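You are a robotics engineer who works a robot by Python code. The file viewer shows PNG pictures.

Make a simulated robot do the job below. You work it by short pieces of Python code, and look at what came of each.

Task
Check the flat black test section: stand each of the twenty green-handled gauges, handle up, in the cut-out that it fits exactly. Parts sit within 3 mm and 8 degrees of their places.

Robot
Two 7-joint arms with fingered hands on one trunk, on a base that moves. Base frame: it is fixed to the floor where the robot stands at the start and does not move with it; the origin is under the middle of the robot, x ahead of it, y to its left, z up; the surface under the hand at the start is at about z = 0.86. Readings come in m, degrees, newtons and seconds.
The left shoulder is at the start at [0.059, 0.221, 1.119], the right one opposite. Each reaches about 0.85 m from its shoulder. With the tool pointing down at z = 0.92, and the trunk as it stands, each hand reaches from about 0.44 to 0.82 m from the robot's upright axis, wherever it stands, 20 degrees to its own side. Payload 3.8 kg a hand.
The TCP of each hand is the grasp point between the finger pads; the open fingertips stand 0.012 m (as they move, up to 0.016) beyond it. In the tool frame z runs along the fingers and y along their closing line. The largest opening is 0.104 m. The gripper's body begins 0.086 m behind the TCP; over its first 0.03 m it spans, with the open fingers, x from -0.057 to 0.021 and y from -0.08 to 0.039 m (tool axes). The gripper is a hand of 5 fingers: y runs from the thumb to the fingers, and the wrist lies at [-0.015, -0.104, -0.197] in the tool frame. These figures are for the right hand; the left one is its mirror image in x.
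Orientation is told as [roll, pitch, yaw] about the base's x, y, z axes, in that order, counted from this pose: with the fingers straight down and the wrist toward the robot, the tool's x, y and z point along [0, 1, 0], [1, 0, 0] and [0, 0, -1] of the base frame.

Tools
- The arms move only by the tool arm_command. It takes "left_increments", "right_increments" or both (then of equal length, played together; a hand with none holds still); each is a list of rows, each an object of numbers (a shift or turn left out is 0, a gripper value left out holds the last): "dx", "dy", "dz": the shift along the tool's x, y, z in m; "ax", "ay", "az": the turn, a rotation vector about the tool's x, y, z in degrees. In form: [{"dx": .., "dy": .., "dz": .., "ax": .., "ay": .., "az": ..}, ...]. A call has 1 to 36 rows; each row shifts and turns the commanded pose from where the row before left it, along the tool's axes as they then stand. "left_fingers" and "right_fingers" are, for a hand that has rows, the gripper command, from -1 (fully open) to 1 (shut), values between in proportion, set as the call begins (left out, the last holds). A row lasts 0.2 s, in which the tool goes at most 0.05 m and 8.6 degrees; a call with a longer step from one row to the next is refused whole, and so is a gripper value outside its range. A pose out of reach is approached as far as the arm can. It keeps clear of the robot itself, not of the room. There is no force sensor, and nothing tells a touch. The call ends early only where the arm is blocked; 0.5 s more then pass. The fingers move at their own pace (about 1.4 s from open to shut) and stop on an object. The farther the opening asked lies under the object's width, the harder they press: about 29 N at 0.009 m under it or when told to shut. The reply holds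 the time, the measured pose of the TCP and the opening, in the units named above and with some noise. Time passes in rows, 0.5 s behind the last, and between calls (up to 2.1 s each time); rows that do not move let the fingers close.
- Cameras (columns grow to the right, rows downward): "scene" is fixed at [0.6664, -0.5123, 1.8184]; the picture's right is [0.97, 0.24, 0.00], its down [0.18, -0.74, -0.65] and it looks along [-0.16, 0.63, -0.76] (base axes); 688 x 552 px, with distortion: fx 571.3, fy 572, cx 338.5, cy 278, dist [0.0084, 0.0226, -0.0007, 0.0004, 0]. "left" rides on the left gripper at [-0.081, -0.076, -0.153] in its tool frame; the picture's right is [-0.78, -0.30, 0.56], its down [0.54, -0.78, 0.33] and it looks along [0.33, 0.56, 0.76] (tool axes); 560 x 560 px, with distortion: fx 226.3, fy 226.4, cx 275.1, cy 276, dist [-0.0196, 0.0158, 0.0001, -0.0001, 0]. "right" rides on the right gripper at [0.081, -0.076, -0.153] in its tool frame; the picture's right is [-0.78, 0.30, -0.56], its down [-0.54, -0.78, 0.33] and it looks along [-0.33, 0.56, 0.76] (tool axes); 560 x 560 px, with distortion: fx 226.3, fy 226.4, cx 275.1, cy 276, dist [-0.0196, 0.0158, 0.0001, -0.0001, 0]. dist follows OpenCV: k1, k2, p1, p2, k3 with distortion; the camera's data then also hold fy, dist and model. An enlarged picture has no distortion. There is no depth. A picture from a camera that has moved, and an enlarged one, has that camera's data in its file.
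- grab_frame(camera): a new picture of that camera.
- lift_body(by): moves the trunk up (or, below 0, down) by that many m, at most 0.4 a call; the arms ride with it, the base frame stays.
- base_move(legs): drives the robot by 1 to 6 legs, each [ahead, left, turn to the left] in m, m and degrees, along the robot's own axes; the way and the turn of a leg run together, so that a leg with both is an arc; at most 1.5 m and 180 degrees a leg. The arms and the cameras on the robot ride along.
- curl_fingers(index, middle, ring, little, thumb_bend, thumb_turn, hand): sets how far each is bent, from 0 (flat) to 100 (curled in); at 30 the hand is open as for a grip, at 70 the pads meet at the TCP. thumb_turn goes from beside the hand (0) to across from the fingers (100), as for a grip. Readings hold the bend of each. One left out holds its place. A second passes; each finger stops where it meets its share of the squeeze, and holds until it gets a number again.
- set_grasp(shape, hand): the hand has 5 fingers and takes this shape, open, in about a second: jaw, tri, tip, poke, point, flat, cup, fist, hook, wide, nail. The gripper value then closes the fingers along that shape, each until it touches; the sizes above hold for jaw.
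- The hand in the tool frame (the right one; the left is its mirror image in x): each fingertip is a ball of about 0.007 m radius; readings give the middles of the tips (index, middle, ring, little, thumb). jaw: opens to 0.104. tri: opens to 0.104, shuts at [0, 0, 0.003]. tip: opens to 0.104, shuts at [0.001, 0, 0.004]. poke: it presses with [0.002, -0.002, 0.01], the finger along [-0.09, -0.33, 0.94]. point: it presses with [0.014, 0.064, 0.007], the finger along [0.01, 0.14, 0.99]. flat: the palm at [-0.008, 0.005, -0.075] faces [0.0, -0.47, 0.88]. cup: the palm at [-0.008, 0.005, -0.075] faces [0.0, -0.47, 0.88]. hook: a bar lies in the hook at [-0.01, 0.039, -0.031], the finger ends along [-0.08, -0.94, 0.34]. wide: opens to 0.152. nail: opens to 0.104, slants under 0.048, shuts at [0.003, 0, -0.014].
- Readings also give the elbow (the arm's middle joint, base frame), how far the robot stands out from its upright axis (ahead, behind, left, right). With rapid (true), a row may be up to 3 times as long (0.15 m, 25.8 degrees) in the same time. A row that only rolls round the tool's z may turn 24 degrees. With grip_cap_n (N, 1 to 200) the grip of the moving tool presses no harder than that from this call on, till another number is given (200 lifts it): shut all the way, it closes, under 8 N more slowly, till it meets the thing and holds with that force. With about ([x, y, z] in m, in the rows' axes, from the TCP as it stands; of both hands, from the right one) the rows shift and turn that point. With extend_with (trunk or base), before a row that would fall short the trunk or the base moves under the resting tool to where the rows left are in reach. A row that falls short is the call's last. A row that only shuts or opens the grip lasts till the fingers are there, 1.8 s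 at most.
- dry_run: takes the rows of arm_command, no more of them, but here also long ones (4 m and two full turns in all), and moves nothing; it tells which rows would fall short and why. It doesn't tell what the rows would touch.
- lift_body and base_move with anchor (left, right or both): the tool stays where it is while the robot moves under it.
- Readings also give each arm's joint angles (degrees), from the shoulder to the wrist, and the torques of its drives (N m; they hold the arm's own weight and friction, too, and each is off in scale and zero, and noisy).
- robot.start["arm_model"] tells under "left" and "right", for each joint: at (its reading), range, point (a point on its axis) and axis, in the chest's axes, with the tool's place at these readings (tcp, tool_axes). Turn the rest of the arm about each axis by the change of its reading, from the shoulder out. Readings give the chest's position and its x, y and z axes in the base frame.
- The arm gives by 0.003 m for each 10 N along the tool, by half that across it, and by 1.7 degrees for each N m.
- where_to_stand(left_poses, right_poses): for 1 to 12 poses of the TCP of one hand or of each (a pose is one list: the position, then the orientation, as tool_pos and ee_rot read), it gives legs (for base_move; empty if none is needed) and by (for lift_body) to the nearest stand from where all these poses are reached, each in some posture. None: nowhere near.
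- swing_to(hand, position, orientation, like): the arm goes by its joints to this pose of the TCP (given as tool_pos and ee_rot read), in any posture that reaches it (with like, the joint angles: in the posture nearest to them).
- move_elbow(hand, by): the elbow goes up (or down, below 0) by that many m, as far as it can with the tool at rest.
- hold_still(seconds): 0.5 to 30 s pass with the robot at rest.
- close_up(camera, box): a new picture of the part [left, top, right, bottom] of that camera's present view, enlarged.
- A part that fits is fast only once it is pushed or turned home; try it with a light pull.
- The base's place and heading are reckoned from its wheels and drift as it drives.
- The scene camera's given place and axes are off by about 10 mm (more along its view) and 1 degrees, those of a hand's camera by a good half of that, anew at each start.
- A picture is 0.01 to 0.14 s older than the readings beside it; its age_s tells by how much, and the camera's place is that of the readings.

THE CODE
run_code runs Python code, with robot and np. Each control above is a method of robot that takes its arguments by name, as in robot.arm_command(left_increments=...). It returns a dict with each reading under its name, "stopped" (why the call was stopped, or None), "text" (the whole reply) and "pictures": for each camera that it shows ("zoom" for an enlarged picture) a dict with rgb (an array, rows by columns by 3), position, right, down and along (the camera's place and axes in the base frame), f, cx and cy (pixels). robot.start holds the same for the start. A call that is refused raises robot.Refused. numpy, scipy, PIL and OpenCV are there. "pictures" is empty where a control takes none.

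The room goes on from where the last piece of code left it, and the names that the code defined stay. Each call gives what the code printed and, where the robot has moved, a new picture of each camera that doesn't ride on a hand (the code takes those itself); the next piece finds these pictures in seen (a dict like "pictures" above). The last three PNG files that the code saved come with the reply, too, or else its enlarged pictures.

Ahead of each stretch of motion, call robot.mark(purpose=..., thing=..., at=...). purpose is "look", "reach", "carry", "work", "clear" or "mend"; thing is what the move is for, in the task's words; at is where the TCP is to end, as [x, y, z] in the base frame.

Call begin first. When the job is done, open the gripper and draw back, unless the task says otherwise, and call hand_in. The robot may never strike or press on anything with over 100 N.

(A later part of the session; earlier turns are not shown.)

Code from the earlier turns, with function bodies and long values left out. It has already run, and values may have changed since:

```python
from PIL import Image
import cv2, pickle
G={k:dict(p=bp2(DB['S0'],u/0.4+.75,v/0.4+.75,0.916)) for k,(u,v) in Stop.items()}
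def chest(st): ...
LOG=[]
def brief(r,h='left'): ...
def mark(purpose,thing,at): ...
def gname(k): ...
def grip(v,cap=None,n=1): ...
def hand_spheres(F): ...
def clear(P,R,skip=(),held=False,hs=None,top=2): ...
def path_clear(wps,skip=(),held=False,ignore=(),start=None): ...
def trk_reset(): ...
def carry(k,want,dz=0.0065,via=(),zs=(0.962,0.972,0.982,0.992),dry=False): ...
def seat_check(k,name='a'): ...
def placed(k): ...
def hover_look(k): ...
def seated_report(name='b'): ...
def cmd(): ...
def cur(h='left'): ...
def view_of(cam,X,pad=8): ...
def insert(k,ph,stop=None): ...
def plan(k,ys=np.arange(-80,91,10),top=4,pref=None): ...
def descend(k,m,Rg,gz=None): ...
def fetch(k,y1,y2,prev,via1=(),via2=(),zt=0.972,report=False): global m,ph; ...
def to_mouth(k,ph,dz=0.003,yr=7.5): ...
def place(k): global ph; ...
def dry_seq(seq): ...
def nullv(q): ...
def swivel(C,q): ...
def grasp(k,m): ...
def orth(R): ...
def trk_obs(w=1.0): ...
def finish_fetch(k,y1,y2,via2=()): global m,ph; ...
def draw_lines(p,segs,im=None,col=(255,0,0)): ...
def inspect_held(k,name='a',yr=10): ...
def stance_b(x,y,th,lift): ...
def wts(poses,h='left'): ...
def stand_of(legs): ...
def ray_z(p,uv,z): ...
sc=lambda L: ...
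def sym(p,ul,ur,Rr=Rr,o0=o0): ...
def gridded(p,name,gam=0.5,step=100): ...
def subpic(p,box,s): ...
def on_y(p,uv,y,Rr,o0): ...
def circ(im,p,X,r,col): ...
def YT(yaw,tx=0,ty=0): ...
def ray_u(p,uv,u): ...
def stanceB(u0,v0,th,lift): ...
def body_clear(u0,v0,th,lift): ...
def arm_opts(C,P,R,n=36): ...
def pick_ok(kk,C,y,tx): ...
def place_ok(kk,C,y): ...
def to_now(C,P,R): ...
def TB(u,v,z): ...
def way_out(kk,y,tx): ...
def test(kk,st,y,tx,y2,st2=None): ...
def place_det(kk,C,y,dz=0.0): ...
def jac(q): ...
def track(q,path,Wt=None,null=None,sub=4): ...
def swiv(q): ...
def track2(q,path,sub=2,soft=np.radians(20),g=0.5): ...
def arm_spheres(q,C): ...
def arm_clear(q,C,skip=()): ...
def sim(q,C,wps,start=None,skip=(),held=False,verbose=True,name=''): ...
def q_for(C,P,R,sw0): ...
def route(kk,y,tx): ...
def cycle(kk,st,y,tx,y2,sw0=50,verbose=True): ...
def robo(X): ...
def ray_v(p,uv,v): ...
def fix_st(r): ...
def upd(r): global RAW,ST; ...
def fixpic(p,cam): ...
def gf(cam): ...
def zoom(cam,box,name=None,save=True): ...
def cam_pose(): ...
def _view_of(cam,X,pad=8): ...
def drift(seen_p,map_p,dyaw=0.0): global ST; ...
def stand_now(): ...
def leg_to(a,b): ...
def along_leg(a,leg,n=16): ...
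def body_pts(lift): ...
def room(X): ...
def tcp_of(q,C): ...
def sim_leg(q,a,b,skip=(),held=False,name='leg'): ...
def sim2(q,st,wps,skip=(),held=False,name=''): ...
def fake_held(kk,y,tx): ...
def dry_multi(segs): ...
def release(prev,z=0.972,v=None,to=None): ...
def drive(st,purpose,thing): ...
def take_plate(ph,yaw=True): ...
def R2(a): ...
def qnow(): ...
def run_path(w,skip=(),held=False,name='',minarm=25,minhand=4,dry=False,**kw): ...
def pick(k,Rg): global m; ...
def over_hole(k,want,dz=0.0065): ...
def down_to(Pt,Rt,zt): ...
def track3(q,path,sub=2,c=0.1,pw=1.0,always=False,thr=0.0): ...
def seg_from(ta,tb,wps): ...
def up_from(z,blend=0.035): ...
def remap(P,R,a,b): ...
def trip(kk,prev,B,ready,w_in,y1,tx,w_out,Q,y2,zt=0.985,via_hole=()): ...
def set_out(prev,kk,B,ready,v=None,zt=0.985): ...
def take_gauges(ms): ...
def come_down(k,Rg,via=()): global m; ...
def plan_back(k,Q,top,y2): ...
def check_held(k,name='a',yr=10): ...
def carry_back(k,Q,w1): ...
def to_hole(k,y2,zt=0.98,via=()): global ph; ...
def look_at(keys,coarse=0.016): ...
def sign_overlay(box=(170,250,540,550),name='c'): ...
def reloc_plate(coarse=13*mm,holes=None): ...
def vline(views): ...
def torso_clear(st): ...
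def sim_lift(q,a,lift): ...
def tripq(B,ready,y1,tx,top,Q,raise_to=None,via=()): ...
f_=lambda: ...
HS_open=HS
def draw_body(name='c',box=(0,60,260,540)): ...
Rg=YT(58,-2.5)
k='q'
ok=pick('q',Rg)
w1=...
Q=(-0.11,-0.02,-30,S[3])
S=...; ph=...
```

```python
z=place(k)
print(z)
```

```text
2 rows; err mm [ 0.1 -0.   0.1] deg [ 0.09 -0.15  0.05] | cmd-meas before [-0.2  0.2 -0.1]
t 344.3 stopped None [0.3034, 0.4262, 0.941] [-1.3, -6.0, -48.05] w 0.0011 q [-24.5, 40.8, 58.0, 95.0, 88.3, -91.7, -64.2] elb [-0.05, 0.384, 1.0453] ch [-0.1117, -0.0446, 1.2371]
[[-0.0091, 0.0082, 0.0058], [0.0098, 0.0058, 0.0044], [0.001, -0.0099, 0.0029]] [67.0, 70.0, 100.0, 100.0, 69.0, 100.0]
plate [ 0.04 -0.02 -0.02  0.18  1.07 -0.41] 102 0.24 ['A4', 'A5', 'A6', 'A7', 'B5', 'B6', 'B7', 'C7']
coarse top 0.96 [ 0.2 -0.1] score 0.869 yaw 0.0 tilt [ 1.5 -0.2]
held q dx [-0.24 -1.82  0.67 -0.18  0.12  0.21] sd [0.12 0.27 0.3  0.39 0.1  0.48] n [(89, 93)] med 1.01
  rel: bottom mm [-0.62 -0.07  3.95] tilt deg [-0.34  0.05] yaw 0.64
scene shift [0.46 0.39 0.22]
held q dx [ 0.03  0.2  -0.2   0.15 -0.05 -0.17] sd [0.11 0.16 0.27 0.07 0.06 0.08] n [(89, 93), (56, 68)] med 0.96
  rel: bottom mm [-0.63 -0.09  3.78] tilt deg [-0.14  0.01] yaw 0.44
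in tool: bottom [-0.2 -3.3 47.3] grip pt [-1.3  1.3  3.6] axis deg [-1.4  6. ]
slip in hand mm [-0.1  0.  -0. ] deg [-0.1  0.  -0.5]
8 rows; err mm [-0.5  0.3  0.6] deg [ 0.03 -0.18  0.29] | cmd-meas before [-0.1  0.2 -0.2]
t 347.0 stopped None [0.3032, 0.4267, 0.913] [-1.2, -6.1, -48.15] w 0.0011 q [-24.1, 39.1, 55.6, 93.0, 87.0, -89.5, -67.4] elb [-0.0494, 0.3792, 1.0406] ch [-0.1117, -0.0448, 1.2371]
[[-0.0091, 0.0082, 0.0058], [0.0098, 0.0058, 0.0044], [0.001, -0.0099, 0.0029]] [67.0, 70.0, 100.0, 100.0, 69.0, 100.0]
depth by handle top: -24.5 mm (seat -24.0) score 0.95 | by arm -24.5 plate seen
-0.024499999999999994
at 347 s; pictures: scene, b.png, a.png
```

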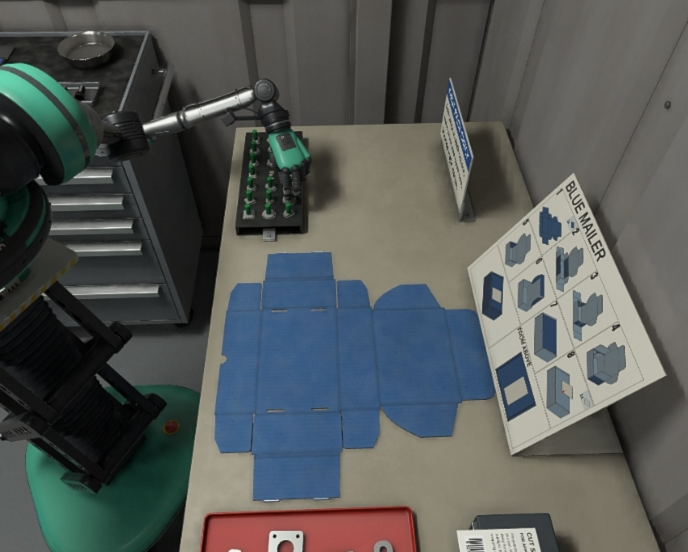

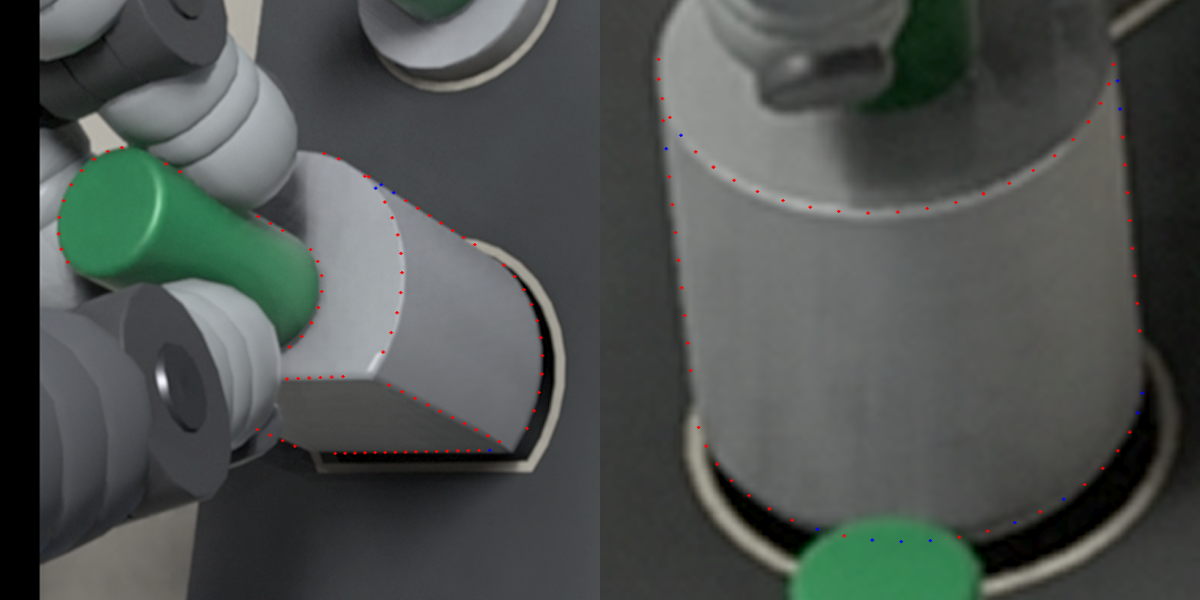

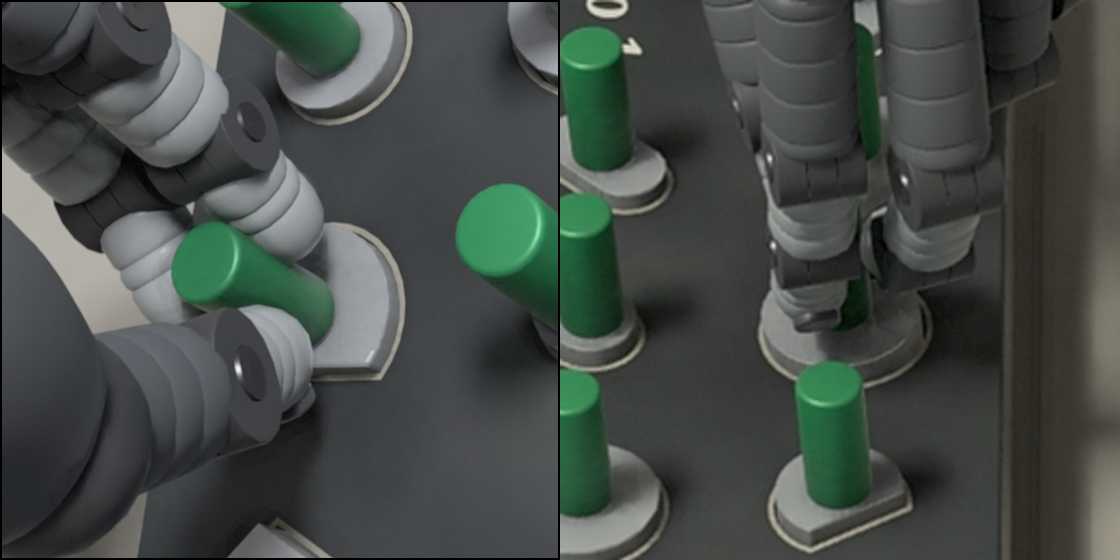

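```python
placed('q');end=(TB(0.24,0.4,1.09),YT(-30,-6))
print(dry_seq([(a[0],a[1],3) for a in up_from(0.995)]+[(*end,5)]));sim(qnow(),chest(ST),up_from(0.995)+[(*end,0,0.045)],start=cur(),skip=('q',))
mark('clear',gname('q'),end[0]);grip(0.62);HS=hand_spheres(ST['left_fingertips'])
r=run_path(up_from(0.995,0),skip=('q',),name='up',minhand=1.5);HS=HS_open
if r and run_path([(*end,0,0.04)],name='back',fingers=-1.0,post=1):
    s_=seated_report('a');print(ST['left_width'],ST['right_width'])
```

```text
every row is in reach
    11 rows; arm [('cab', 76), ('j', 146)] margin j6 1 dmax 0.470 err 0 sw 29 [ -35.   26.  102.  118.   99. -114.  -45.]
t 348.5 stopped None [0.3038, 0.4274, 0.9127] [-1.3, -6.1, -48.05] w 0.0199 q [-24.1, 39.1, 55.6, 92.9, 87.0, -89.5, -67.5] elb [-0.0494, 0.3792, 1.0406] ch [-0.1117, -0.0447, 1.2371]
  tips [[-0.0095, 0.0173, 0.004], [0.0086, 0.0167, 0.0042], [-0.0002, -0.0181, 0.0035]] [62.0, 62.0, 96.0, 97.0, 63.0, 100.0]
   up 6 rows; arm [('cab', 90), ('j', 146)] margin j6 19 dmax 0.470 err 0 sw 41 [-24.  45.  63.  97.  91. -96. -59.]
       hand [('c', 4.4), ('e', 7.5), ('plate', 8.4)]
6 rows; err mm [-2.   1.8 -0.4] deg [ 0.05 -0.03  0.09] | cmd-meas before [ 0.4 -0.1 -0.5]
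t 350.1 stopped None [0.3017, 0.4297, 0.9945] [-1.3, -6.1, -48.05] w 0.0197 q [-24.1, 44.1, 63.0, 97.4, 90.7, -96.9, -58.8] elb [-0.0411, 0.3973, 1.0612] ch [-0.1117, -0.0447, 1.2371]
   back 9 rows; arm [('cab', 76), ('j', 198)] margin j6 0 dmax 0.451 err 0 sw 29 [ -34.   27.  102.  118.   99. -115.  -45.]
       hand [('c', 64.6), ('q', 64.7), ('e', 69.8)]
10 rows; err mm [ 0.1 -0.2  0.7] deg [ 0.04  0.22 -0.19] | cmd-meas before [ 1.6 -1.3  0.2]
t 352.9 stopped None [0.1182, 0.4508, 1.0914] [0.0, -5.8, -30.15] w 0.1022 q [-47.0, 24.5, 101.1, 118.2, 105.6, -104.7, -46.9] elb [-0.1751, 0.3535, 1.0799] ch [-0.112, -0.044, 1.2385]
seated depths {'a:B7': (-23.5, 0.85), 'b:C6': (-23.4, 0.91), 'c:A5': (-23.6, 0.89), 'd:C2': (-23.6, 0.79), 'e:A7': (-23.3, 0.91), 'f:B3': (-23.5, 0.85), 'g:C5': (-23.5, 0.88), 'h:A1': (-23.3, 0.84), 'i:B2': (-24.0, 0.78), 'j:C4': (-23.4, 0.88), 'k:C7': (-23.6, 0.86), 'l:B1': (-23.9, 0.82), 'm:A4': (-23.5, 0.83), 'n:C3': (-23.4, 0.87), 'o:A3': (-23.6, 0.76), 'p:A2': (-23.6, 0.75), 'q:A6': (-23.4, 0.89), 's:C1': (-23.6, 0.85), 't:B6': (-23.0, 0.89), 'r:B5': (-23.3, 0.88)}
0.1022 0.1039
at 353 s; pictures: scene, a.png
```

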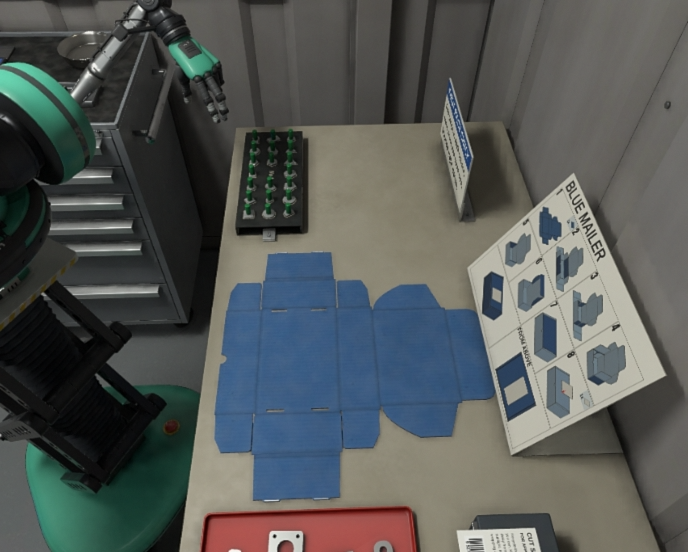

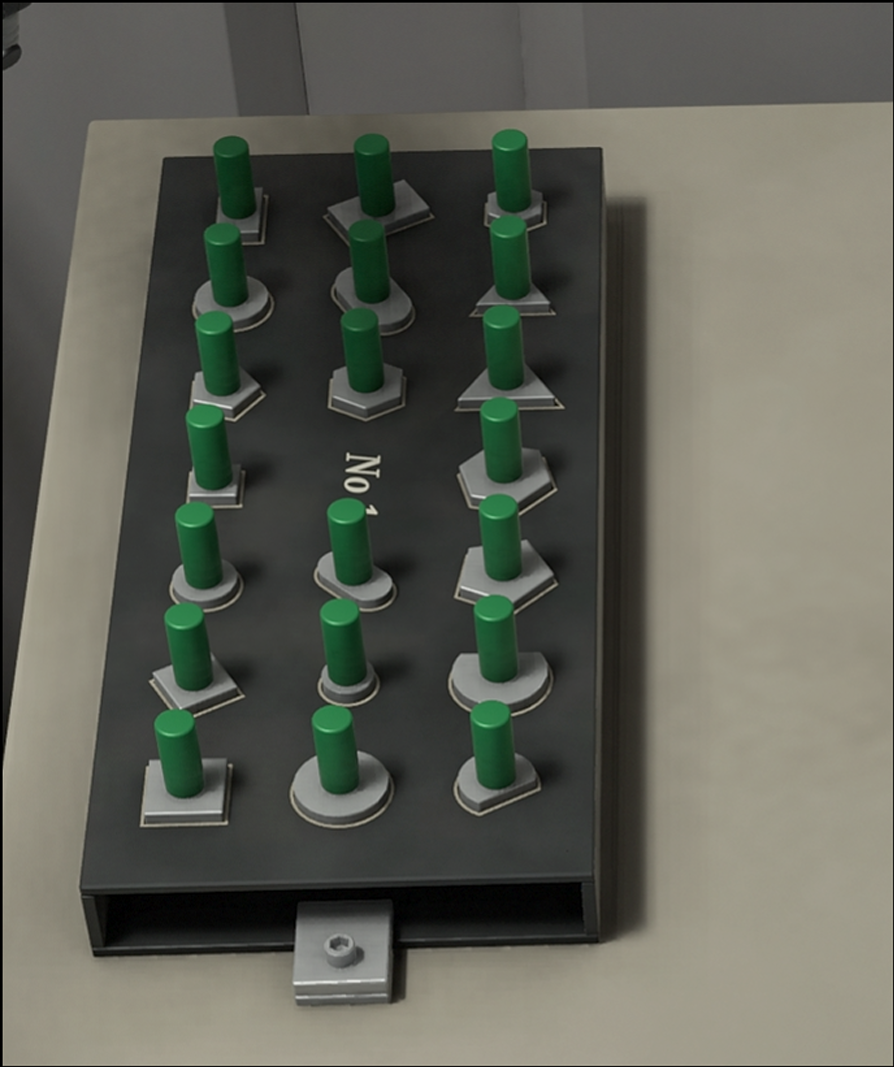

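```python
now=robot.grab_frame(camera='scene')['pictures']['scene']['rgb'];st0=robot.start['pictures']['scene']['rgb']
df=np.abs(cv2.GaussianBlur(now,(0,0),1).astype(int)-cv2.GaussianBlur(st0,(0,0),1)).max(2);df=np.clip(df*4,0,255).astype(np.uint8)
Image.fromarray(np.hstack([st0,np.dstack([df]*3)])).save('diff.png');print([r['stopped'] for r in LOG if r['stopped']])
```

```text
[]
at 353 s; pictures: diff.png
```

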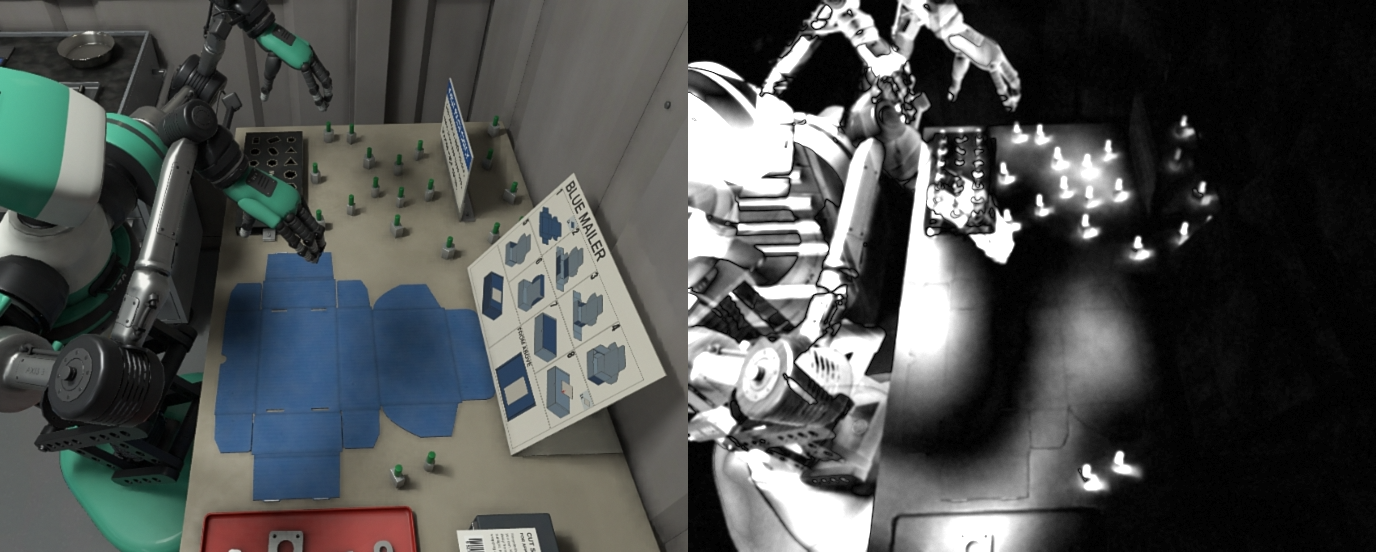

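Request:
hand_in()

```text
Handed in.
```

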